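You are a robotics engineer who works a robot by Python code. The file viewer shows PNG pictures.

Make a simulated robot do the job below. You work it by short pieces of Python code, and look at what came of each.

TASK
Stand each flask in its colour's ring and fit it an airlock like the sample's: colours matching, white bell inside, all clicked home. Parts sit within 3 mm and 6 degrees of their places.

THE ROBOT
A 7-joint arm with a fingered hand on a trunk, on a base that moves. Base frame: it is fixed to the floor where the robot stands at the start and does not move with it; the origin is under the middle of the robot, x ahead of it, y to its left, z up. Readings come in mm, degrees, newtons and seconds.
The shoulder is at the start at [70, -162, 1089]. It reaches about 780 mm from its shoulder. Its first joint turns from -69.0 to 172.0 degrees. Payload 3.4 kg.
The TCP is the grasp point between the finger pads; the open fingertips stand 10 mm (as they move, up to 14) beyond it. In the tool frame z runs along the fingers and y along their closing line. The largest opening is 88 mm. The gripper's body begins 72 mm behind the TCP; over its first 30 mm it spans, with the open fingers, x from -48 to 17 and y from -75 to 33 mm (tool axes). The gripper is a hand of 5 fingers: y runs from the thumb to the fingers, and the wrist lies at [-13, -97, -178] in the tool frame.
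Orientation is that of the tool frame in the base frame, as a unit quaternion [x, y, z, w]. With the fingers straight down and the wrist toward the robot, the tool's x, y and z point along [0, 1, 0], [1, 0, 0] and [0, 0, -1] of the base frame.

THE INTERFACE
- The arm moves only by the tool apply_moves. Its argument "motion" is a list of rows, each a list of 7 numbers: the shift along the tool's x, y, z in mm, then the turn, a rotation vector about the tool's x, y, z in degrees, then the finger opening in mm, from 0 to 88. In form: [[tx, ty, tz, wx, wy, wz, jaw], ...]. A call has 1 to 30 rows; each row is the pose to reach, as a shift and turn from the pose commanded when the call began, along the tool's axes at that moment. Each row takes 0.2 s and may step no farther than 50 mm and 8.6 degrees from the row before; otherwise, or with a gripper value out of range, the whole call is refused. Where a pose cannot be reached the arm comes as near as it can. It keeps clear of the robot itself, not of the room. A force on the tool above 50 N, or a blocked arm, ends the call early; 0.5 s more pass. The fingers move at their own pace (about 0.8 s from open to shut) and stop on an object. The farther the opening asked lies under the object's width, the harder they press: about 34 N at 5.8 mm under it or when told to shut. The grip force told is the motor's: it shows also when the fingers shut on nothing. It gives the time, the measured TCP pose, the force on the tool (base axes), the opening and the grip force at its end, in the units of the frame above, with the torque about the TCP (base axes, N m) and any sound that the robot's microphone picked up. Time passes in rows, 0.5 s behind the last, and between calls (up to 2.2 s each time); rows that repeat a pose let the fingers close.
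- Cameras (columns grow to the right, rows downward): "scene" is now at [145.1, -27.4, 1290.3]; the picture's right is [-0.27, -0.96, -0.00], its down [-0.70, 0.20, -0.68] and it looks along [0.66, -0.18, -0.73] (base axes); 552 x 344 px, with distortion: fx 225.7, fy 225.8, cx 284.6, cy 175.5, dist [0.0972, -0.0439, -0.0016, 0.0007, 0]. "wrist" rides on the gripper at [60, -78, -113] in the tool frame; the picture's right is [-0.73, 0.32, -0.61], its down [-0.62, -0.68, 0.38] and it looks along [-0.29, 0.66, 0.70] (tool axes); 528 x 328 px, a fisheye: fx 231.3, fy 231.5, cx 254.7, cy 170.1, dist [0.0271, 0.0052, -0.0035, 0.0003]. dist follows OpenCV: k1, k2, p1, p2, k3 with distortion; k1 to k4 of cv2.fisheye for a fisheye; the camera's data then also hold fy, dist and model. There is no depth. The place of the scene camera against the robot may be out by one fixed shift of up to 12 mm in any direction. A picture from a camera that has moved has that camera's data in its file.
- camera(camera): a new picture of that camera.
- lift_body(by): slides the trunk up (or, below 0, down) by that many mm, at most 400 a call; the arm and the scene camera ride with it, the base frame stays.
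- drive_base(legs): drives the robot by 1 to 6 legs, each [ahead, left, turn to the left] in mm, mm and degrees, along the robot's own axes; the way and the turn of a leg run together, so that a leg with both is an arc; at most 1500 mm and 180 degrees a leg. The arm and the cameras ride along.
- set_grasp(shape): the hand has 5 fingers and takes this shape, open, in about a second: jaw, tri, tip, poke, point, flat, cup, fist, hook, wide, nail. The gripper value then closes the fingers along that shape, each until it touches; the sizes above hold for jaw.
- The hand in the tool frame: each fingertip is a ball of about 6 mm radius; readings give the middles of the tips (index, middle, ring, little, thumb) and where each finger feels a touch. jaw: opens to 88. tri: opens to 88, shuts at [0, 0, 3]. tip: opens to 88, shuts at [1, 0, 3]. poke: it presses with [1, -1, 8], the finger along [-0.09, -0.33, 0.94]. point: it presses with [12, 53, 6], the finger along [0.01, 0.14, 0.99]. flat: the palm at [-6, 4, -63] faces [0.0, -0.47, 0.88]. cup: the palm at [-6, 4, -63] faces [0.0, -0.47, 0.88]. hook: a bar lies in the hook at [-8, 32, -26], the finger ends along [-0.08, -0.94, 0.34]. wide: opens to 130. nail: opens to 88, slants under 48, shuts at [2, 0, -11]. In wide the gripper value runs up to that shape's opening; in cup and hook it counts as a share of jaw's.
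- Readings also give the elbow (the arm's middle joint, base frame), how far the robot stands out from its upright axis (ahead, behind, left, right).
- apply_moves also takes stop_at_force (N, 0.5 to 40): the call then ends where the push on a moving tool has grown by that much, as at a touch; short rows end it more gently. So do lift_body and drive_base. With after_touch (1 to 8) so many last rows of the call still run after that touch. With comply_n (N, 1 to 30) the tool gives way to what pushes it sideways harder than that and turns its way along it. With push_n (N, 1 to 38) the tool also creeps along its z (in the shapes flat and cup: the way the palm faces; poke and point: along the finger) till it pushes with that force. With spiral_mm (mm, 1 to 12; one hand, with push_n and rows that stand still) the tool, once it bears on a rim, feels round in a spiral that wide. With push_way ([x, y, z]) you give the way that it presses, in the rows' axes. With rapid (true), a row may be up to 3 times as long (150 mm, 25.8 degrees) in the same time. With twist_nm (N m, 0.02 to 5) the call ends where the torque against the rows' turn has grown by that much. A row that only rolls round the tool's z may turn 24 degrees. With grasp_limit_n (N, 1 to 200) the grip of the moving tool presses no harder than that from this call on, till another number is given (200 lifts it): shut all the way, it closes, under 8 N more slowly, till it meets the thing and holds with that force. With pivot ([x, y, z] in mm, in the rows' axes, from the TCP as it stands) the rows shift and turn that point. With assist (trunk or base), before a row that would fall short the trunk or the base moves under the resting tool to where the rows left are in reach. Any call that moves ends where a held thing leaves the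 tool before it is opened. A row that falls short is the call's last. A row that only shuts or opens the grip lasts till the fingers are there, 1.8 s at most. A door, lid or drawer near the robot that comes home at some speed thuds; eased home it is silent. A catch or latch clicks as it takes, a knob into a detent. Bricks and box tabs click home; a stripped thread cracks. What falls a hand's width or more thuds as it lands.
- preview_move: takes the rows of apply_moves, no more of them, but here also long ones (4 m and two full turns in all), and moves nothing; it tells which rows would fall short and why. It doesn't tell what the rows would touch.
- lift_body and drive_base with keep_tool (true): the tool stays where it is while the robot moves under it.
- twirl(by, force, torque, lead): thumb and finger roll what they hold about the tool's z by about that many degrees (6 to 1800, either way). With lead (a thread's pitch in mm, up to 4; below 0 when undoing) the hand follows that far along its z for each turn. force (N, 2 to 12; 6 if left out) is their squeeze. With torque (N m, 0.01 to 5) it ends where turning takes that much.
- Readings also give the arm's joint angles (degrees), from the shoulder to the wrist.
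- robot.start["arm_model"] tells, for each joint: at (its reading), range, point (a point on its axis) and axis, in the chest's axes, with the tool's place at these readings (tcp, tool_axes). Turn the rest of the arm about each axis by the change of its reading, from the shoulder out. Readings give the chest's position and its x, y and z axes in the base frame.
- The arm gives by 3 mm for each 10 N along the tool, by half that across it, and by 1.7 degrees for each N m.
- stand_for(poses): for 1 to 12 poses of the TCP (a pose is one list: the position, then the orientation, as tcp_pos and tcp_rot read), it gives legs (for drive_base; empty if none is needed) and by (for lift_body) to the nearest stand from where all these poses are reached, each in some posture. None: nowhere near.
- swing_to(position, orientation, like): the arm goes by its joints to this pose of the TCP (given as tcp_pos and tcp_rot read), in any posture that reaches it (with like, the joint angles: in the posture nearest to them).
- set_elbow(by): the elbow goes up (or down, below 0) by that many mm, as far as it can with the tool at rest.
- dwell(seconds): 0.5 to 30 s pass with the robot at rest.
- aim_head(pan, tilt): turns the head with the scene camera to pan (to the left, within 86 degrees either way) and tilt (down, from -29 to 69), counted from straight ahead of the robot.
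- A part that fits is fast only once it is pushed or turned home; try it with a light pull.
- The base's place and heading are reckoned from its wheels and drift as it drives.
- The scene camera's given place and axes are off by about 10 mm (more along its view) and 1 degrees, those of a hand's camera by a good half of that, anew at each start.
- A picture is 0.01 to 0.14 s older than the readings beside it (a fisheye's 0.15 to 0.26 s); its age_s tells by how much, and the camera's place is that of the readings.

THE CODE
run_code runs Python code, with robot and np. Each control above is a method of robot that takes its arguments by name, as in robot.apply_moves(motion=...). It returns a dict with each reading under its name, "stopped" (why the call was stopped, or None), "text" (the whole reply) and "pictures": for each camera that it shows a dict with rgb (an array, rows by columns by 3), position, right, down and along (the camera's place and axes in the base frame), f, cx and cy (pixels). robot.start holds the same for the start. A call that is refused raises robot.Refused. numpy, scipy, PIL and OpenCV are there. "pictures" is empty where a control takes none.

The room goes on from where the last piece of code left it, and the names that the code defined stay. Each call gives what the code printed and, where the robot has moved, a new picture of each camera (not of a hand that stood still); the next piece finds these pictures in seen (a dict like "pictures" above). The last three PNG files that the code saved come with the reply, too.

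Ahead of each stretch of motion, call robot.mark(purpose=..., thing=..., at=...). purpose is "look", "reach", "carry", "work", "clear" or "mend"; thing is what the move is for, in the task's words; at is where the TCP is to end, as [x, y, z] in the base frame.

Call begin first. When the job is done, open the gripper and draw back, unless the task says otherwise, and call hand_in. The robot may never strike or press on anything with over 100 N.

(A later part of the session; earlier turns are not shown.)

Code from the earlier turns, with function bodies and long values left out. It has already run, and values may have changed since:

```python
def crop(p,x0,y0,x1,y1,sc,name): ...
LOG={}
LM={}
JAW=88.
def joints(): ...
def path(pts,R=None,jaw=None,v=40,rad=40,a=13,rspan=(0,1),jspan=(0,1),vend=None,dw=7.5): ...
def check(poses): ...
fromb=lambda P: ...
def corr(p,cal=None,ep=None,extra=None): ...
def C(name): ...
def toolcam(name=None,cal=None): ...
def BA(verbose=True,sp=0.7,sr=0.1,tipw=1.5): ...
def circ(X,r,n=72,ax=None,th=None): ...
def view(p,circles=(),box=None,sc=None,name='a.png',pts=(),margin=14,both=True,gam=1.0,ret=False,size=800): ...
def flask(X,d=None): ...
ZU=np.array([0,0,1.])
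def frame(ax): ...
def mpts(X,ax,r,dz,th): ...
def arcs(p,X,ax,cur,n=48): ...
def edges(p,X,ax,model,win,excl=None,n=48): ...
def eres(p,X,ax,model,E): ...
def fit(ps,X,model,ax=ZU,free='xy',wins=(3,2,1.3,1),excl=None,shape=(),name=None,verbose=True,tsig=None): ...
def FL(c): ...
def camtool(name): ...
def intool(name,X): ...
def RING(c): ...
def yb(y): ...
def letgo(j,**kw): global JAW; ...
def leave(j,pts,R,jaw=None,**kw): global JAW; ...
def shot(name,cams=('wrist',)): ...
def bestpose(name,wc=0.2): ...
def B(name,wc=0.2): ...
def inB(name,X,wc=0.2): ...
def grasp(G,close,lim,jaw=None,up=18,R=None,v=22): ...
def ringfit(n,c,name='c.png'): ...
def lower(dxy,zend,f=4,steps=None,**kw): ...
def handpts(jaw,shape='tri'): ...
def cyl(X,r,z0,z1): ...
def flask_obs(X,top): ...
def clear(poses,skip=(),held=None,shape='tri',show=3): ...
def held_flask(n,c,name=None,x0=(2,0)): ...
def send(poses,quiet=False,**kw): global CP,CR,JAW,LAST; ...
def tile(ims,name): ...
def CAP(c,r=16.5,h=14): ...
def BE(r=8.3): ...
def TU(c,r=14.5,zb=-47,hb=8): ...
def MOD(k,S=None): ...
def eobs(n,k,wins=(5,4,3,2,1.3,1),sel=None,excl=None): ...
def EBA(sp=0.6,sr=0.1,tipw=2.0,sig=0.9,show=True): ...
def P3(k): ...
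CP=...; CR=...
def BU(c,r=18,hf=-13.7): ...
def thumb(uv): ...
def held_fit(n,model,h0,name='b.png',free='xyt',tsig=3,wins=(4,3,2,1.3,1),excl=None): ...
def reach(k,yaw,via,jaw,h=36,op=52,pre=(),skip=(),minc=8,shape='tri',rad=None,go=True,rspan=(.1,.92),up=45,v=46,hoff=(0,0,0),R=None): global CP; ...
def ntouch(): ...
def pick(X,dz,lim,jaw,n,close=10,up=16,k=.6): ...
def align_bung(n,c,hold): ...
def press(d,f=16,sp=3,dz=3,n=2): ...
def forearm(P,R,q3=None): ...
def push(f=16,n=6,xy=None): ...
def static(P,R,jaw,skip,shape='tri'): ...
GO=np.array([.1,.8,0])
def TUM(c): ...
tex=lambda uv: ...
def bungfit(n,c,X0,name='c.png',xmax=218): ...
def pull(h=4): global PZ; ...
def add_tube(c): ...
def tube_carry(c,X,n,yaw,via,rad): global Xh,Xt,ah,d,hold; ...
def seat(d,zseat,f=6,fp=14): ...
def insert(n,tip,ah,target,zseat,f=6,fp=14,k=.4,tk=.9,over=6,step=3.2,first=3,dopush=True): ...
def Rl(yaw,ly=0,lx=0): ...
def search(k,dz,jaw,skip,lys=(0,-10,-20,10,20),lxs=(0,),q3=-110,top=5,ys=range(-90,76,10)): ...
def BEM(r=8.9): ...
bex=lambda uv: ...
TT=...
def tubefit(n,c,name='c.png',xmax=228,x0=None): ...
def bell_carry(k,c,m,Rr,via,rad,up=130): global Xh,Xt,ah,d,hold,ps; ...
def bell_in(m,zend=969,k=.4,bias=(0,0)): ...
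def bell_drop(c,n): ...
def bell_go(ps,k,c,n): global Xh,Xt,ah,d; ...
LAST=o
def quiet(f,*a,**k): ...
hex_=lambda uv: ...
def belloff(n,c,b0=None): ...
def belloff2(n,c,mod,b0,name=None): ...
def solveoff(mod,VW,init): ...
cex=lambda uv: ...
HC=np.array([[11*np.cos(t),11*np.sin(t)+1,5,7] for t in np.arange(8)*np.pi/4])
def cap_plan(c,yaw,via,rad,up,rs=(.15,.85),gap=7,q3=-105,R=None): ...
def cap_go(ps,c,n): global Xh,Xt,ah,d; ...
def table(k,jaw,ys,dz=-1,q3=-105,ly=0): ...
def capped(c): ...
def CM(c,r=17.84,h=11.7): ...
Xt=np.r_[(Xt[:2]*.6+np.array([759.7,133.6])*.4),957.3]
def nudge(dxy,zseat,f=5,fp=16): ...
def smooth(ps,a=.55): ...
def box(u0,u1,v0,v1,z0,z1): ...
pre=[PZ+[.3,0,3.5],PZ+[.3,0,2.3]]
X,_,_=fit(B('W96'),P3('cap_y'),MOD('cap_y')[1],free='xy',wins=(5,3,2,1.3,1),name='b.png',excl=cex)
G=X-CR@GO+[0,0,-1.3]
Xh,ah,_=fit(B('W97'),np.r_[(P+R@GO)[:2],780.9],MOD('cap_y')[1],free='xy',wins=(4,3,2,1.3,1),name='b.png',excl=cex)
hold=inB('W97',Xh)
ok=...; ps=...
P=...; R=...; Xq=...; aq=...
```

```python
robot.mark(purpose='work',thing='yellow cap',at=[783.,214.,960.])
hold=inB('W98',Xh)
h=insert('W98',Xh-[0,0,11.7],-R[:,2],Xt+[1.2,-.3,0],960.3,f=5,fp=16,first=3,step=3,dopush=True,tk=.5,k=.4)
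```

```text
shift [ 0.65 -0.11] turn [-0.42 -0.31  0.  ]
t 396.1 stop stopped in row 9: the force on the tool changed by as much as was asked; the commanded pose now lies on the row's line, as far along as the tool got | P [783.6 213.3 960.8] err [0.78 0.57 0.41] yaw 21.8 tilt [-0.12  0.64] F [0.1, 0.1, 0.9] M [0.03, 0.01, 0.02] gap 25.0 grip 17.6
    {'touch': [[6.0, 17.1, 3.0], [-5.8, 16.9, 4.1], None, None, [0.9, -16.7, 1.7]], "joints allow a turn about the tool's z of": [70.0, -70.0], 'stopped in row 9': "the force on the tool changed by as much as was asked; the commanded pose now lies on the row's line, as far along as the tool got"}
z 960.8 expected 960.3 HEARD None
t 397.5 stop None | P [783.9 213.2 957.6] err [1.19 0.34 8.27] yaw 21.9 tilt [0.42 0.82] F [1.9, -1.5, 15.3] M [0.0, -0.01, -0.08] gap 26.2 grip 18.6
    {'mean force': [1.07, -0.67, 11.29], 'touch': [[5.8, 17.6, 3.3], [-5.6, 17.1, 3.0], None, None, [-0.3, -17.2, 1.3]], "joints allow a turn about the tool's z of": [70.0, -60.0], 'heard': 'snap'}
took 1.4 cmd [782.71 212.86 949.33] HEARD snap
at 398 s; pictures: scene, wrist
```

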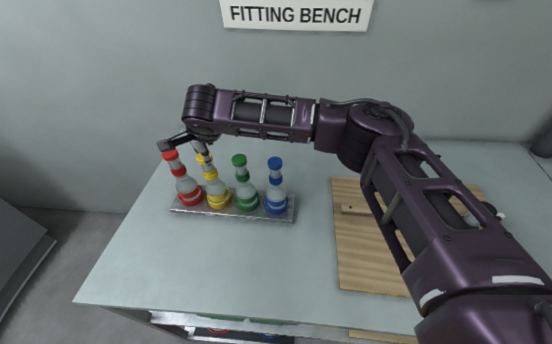

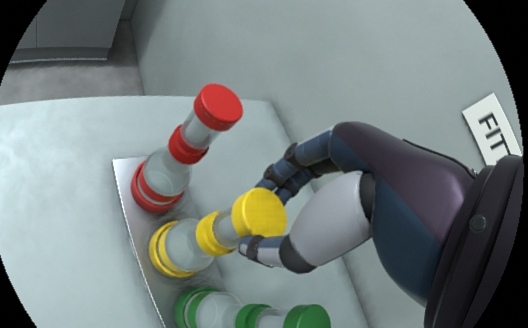

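```python
pull(6);print(PZ,CP)
shot('99');capped('y')
```

```text
t 398.4 stop None | P [782.8 212.6 963.3] err [ 0.09 -0.26 -0.3 ] yaw 21.8 tilt [-0.12  0.64] F [0.2, 0.2, -2.4] M [0.01, -0.01, -0.01] gap 24.9 grip 17.9
    {'mean force': [-0.23, 0.32, -1.37], 'touch': [[5.3, 17.4, 2.9], [-5.9, 17.4, 3.7], None, None, [-0.2, -17.4, 2.0]], "joints allow a turn about the tool's z of": [70.0, -70.0]}
[782.71 212.86 957.6 ] [782.71 212.86 963.6 ]
at 398 s; pictures: scene, wrist
```

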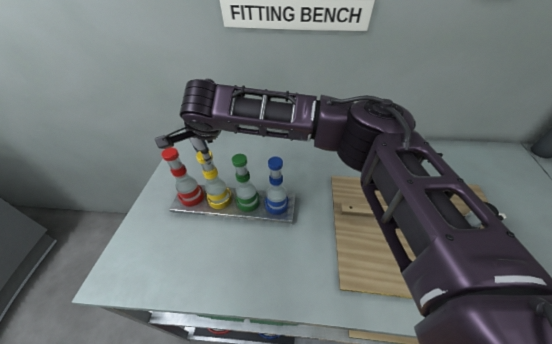

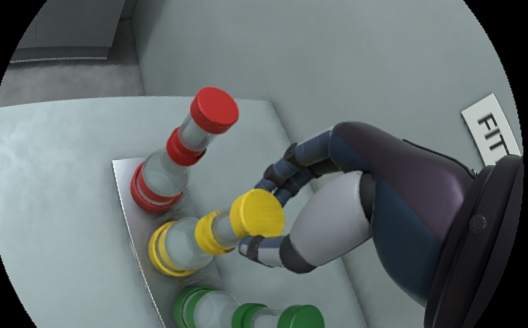

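```python
pre=[PZ+[.3,0,3.5],PZ+[.3,0,2.2]]
cp0=CP;CP=pre[-1]
E=fromb([625,215,1015])
ps=[(p,CR,JAW) for p in pre]+leave(50,[CP+[0,0,52],E],yb(36),50,v=40,a=13,rad=[32],rspan=(.2,.9),vend=8)
CP=cp0
fs=[forearm(P,R,-90) for P,R,j in ps];print([f[1][[3,5]].astype(int).tolist() for f in fs])
if check(ps) and clear(ps,skip=('fl_y',),show=4)>15:
    robot.mark(purpose='clear',thing='yellow cap',at=[float(x) for x in E])
    send(ps);joints();print(LAST.get('heard'));shot('100',('wrist','scene'))
    crop(LOG['W100'],60,0,300,240,5,'a.png');crop(LOG['S100'],150,135,310,230,7,'b.png')
```

```text
[[85, -67], [85, -67], [85, -67], [85, -67], [86, -68], [90, -69], [99, -71], [108, -72], [115, -73], [121, -74], [126, -74], [129, -74], [130, -74], [131, -74]]
14 rows: every row is in reach
clearance [('fl_r', 35.7, 2, [9.0, 40.0, -14.0]), ('fl_g', 40.6, 7, [-7.0, 31.0, 3.0]), ('fl_b', 42.9, 10, [-7.0, 31.0, 3.0]), ('rack', 272.8, 13, [0.0, -31.0, 2.0])]
t 402.6 stop None | P [ 659.9   31.8 1015.1] err [-0.27 -0.12  0.1 ] yaw 19.7 tilt [-0.03  0.16] F [-0.4, 0.7, -0.7] M [-0.03, 0.03, -0.03] gap 51.6 grip 0.1
    {"joints allow a turn about the tool's z of": [110.0, -110.0]}
   q [87.8, 55.5, -75.9, 130.9, 63.4, -80.5, 59.9] elbow [458.9, -263.6, 1149.2] chest [202.0, 120.3, 1155.6] base [165.1, 117.5, 4.0] tips [[6.2, 31.7, 4.0], [-8.2, 31.7, 3.3], [-20.7, -5.9, -46.6], [-29.8, -7.5, -51.7], [-0.1, -32.0, 3.0]]
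None
at 403 s; pictures: scene, wrist, a.png, b.png
```

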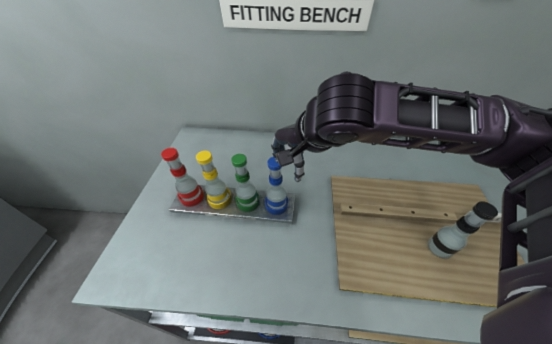

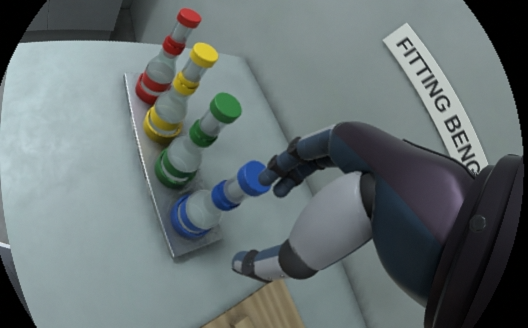

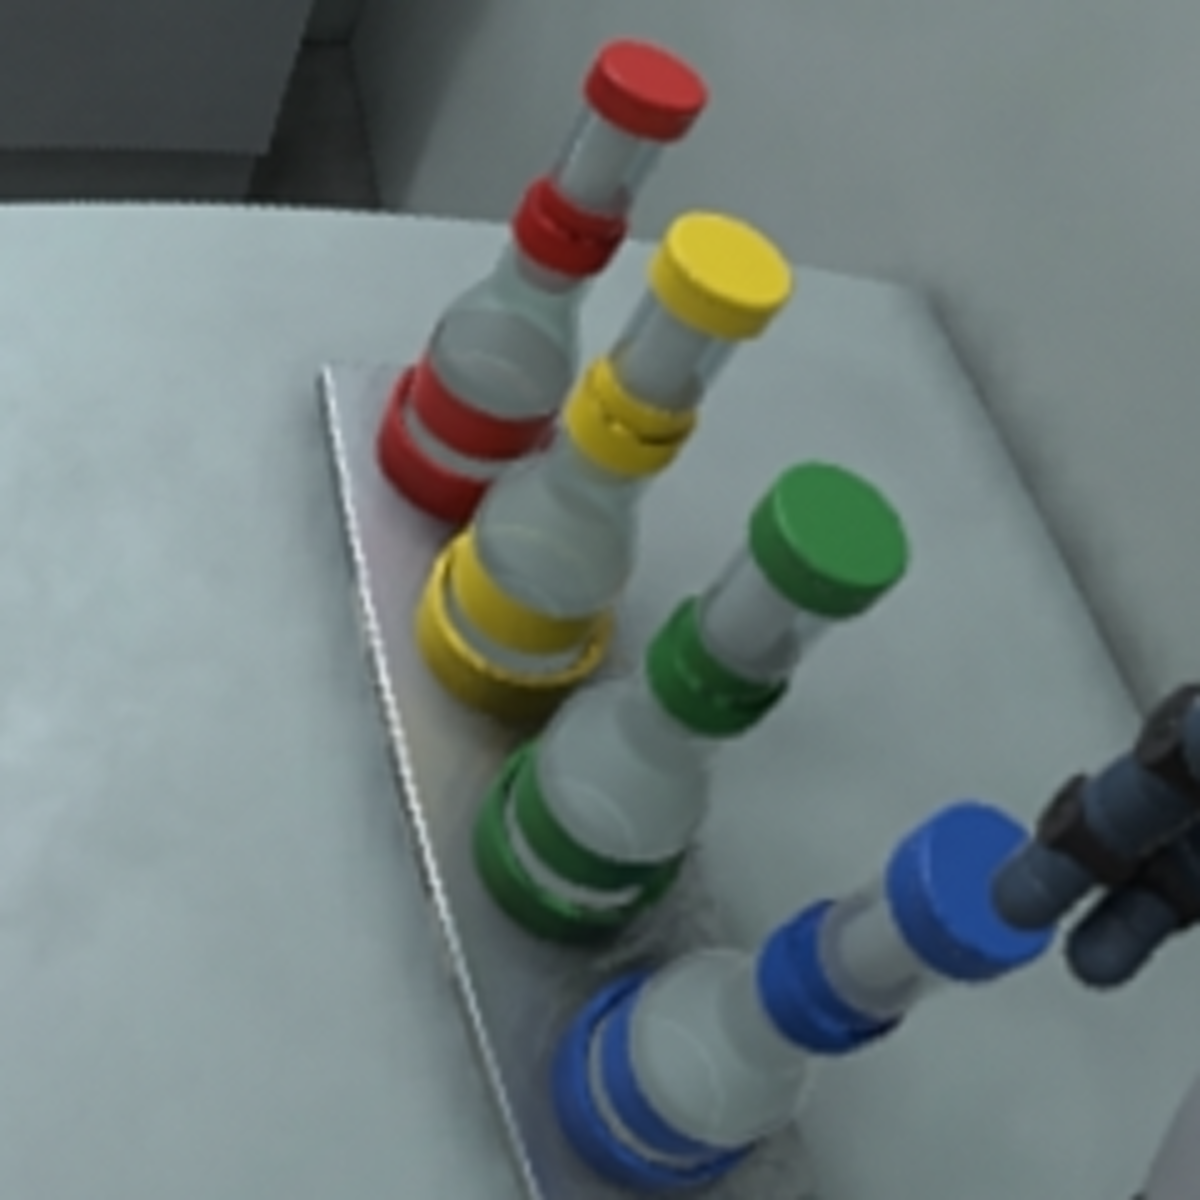

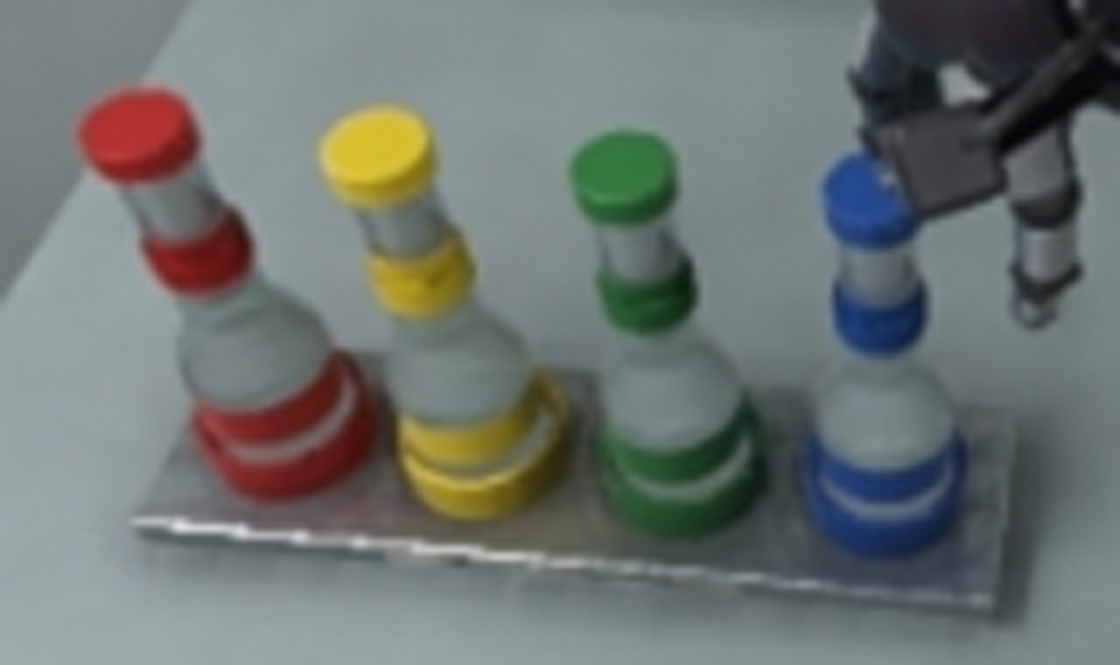

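```python
hx=lambda uv:(uv[0]>234 and uv[1]>228) or (uv[0]>256 and 150<uv[1]<200)
ims=[]
for c,ns in dict(r=['W90','W98','W99','W100'],y=['W99','W100'],g=['W93','W95','W100'],b=['W95','W100']).items():
    for n in ns:
        p=B(n);z0=957.3+(3.5 if (c,n) in(('y','W99'),('b','W95')) else 0)
        x0=np.r_[TT[c][:2],z0]
        Xt_,_,_=quiet(fit,p,x0,TUM(c)[1:2]+[(18,-65.3,'near',c+'i',.2)],free='xy',wins=(4,3,2,1.3,1),excl=hx)
        Xb,_,_=quiet(fit,p,Xt_+[0,0,-6.3],BEM()[2:],free='xy',wins=(2.5,2,1.3,1),excl=hx)
        Xc,ac,_=quiet(fit,p,Xt_+[0,0,4],MOD('cap_'+c)[1],free='xy',wins=(3,2,1.3,1),excl=hx)
        print(c,n,'tube',Xt_[:2],'bell off',(Xb-Xt_)[:2],'cap off',(Xc-Xt_)[:2])
        if n=='W100' or (c,n) in(('r','W99'),('g','W95')): ims.append(view(p,[mpts(Xb,ZU,8.9,-35.6,np.linspace(0,6.28,30)),mpts(Xc,ZU,17.8,0,np.linspace(0,6.28,40))],ret=True,both=False,size=450,margin=10))
tile(ims[:3],'a.png');tile(ims[3:],'b.png')
print(MOD('fr_r'),MOD('rg_r'))
```

```text
r W90 tube [810.51 295.87] bell off [-1.32  1.04] cap off [-0.23 -0.33]
r W98 tube [808.45 296.45] bell off [-1.64  0.36] cap off [-0.83 -0.5 ]
r W99 tube [810.46 295.23] bell off [-1.34  0.6 ] cap off [ 0.04 -0.13]
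r W100 tube [813.64 294.33] bell off [-5.2  -4.37] cap off [-0.56 -0.26]
y W99 tube [784.42 214.11] bell off [-0.17  0.64] cap off [-0.7  -0.23]
y W100 tube [787.57 214.85] bell off [-5.71 -1.22] cap off [-0.6  -0.67]
g W93 tube [757.72 133.86] bell off [-1.61  1.87] cap off [ 0.01 -0.5 ]
g W95 tube [759.29 133.19] bell off [-1.54  1.76] cap off [-0.19 -0.44]
g W100 tube [760.52 132.37] bell off [-1.76  2.12] cap off [-0.4  -0.19]
b W95 tube [732.19  49.78] bell off [0.68 0.94] cap off [-0.31  0.62]
b W100 tube [733.17  49.4 ] bell off [0.91 0.53] cap off [-0.35 -0.34]
(892.4848346607325, [(14.975205793966724, 0, 'all', 'ridge'), (27.735081847389246, -59.303031789413964, 'near', 'ro', 0.25), (27.735081847389246, -82.73520629835835, 'near', 'ri', 0.25)]) (800.6340635280484, [(33.893527122804166, 0, 'far', 'ri', -0.05), (33.893527122804166, -24.11171851512976, 'near', 'ri', 0.1), (30.080748902648313, 0, 'near', 'ro', 0.3)])
at 403 s; pictures: a.png, b.png
```

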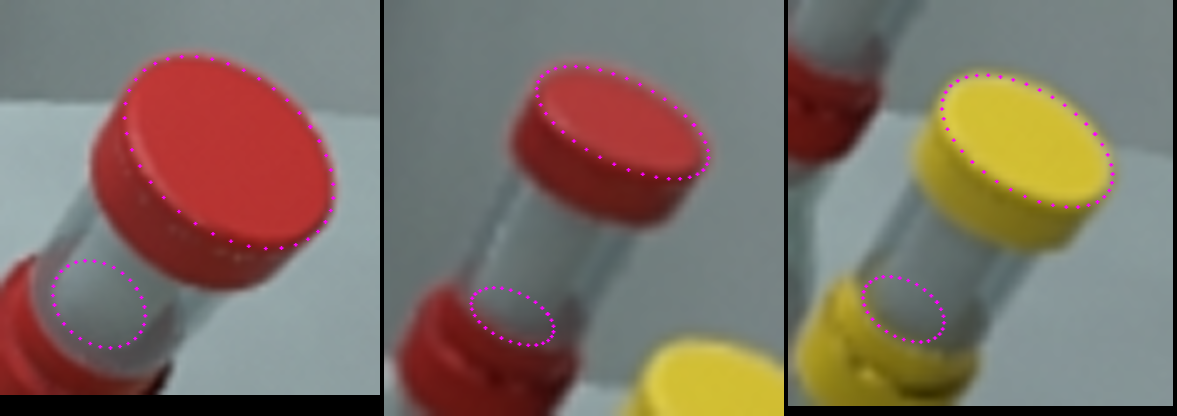

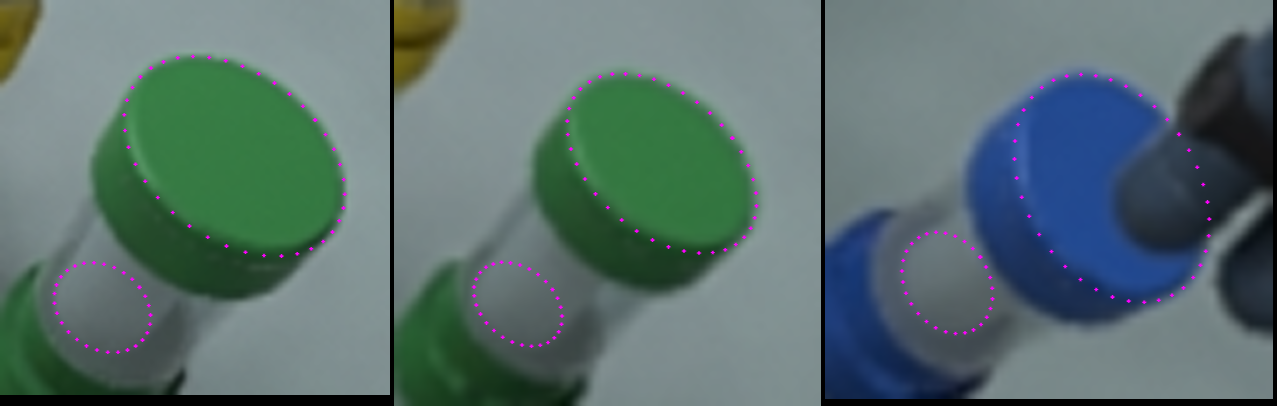

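```python
ims=[]
for c,ns in dict(r=['W99','W100'],y=['W95','W100'],g=['W95','W100'],b=['W100']).items():
    for n in ns:
        p=B(n);zf,mf=MOD('fr_'+c);zr,mr=MOD('rg_'+c)
        Xf,_,_=quiet(fit,p,np.r_[TT[c][:2],zf],mf[1:],free='xy',wins=(3,2,1.3,1),excl=hx)
        Xr,_,_=quiet(fit,p,np.r_[Xf[:2],zr],mr[1:],free='xy',wins=(2.5,2,1.3,1),excl=hx)
        Xc,_,_=quiet(fit,p,np.r_[Xf[:2],961.3],MOD('cap_'+c)[1],free='xy',wins=(4,3,2,1.3,1),excl=hx)
        print(c,n,'flask-ring',(Xf-Xr)[:2],'lean deg',np.degrees(np.hypot(*(Xc-Xf)[:2])/140).round(1))
        if n=='W100': ims.append(view(p,[mpts(Xf,ZU,m[0],m[1],arcs(p,Xf,ZU,m,60)) for m in mf[1:]]+[mpts(Xr,ZU,m[0],m[1],arcs(p,Xr,ZU,m,60)) for m in mr[1:]],ret=True,both=False,size=330,margin=8))
tile(ims,'a.png')
sm=LM['sample'];ims=[]
for n in('S13','S60','S100'):
    p=LOG[n];ims.append(view(p,[mpts(np.r_[sm[:2],954],ZU,17.8,0,np.linspace(0,6.28,24)),mpts(np.r_[sm[:2],770],ZU,27.5,0,np.linspace(0,6.28,24))],ret=True,both=False,size=420,margin=14))
tile(ims,'b.png')
```

```text
r W99 flask-ring [-1.91 -1.34] lean deg 0.4
r W100 flask-ring [-2.   -0.95] lean deg 0.3
y W95 flask-ring [-1.64 -1.11] lean deg 0.8
y W100 flask-ring [-1.44  2.01] lean deg 0.3
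g W95 flask-ring [-1.61  0.46] lean deg 0.2
g W100 flask-ring [-1.56  0.57] lean deg 0.2
b W100 flask-ring [-2.3  -0.02] lean deg 0.2
at 403 s; pictures: a.png, b.png
```

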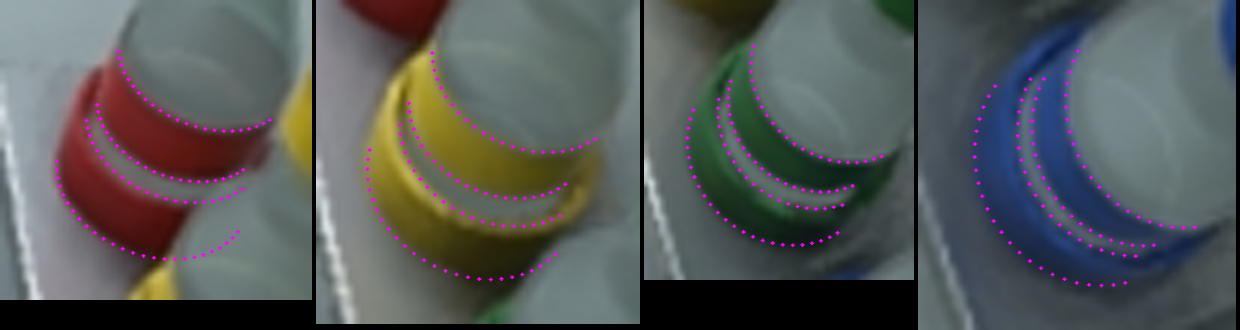

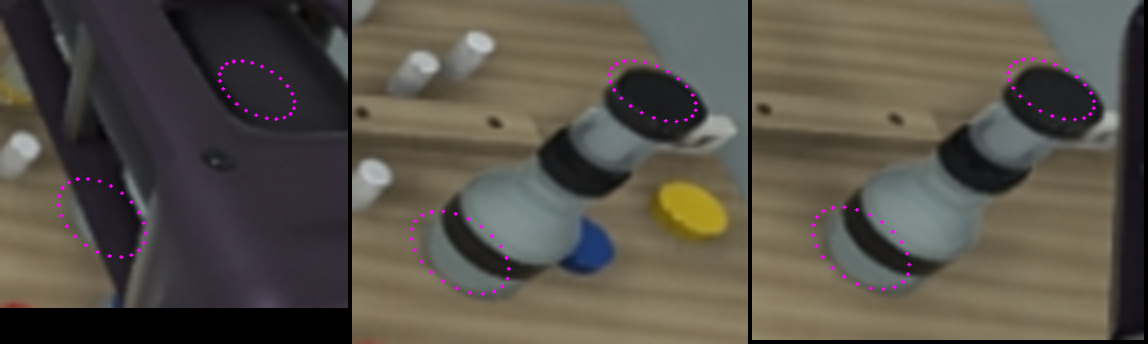

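```python
E=fromb([620,100,985])
ps=path([E],yb(36),JAW,v=35,a=12,vend=8)
print([forearm(P,R,-85)[1][[3,5]].astype(int).tolist() for P,R,j in ps])
robot.mark(purpose='clear',thing='finished flasks',at=[float(x) for x in E])
if check(ps) and clear(ps)>30:
    send(ps);joints();shot('101',('wrist','scene'));crop(LOG['S101'],150,135,310,230,7,'b.png')
```

```text
[[131, -75], [133, -74], [135, -71], [136, -68], [136, -66], [136, -65], [136, -64]]
7 rows: every row is in reach
clearance [('fl_b', 49.1, 0, [-7.0, 31.0, 3.0]), ('fl_g', 99.9, 0, [8.0, 36.0, -6.0]), ('fl_y', 172.1, 0, [9.0, 40.0, -14.0])]
t 404.4 stop None | P [622.3 -76.9 984.7] err [-0.96  0.21 -0.3 ] yaw 19.8 tilt [-0.09  0.07] F [0.2, 0.0, -0.9] M [0.01, -0.02, 0.01] gap 51.6 grip 0.1
    {"joints allow a turn about the tool's z of": [100.0, -110.0]}
   q [83.2, 81.4, -79.0, 136.8, 65.9, -64.7, 44.7] elbow [341.1, -335.6, 1150.2] chest [201.1, 120.8, 1159.1] base [165.1, 117.6, 4.0] tips [[6.2, 31.7, 4.0], [-8.2, 31.7, 3.3], [-20.7, -5.9, -46.6], [-29.8, -7.5, -51.7], [-0.1, -32.0, 3.0]]
at 404 s; pictures: scene, wrist, b.png
```

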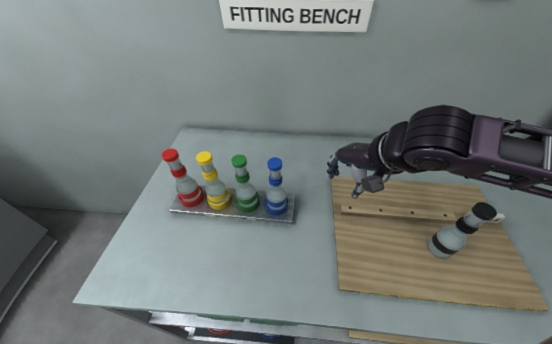

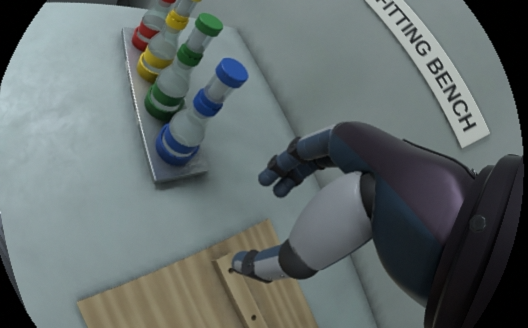

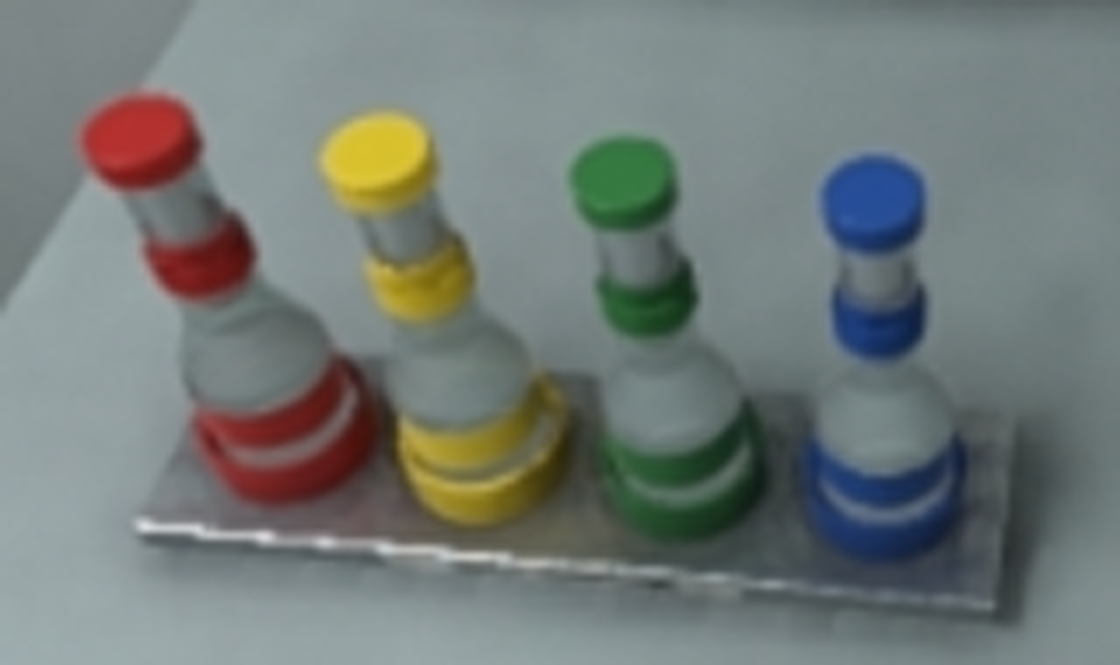

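Request:
hand_in()

```text
Handed in.
```

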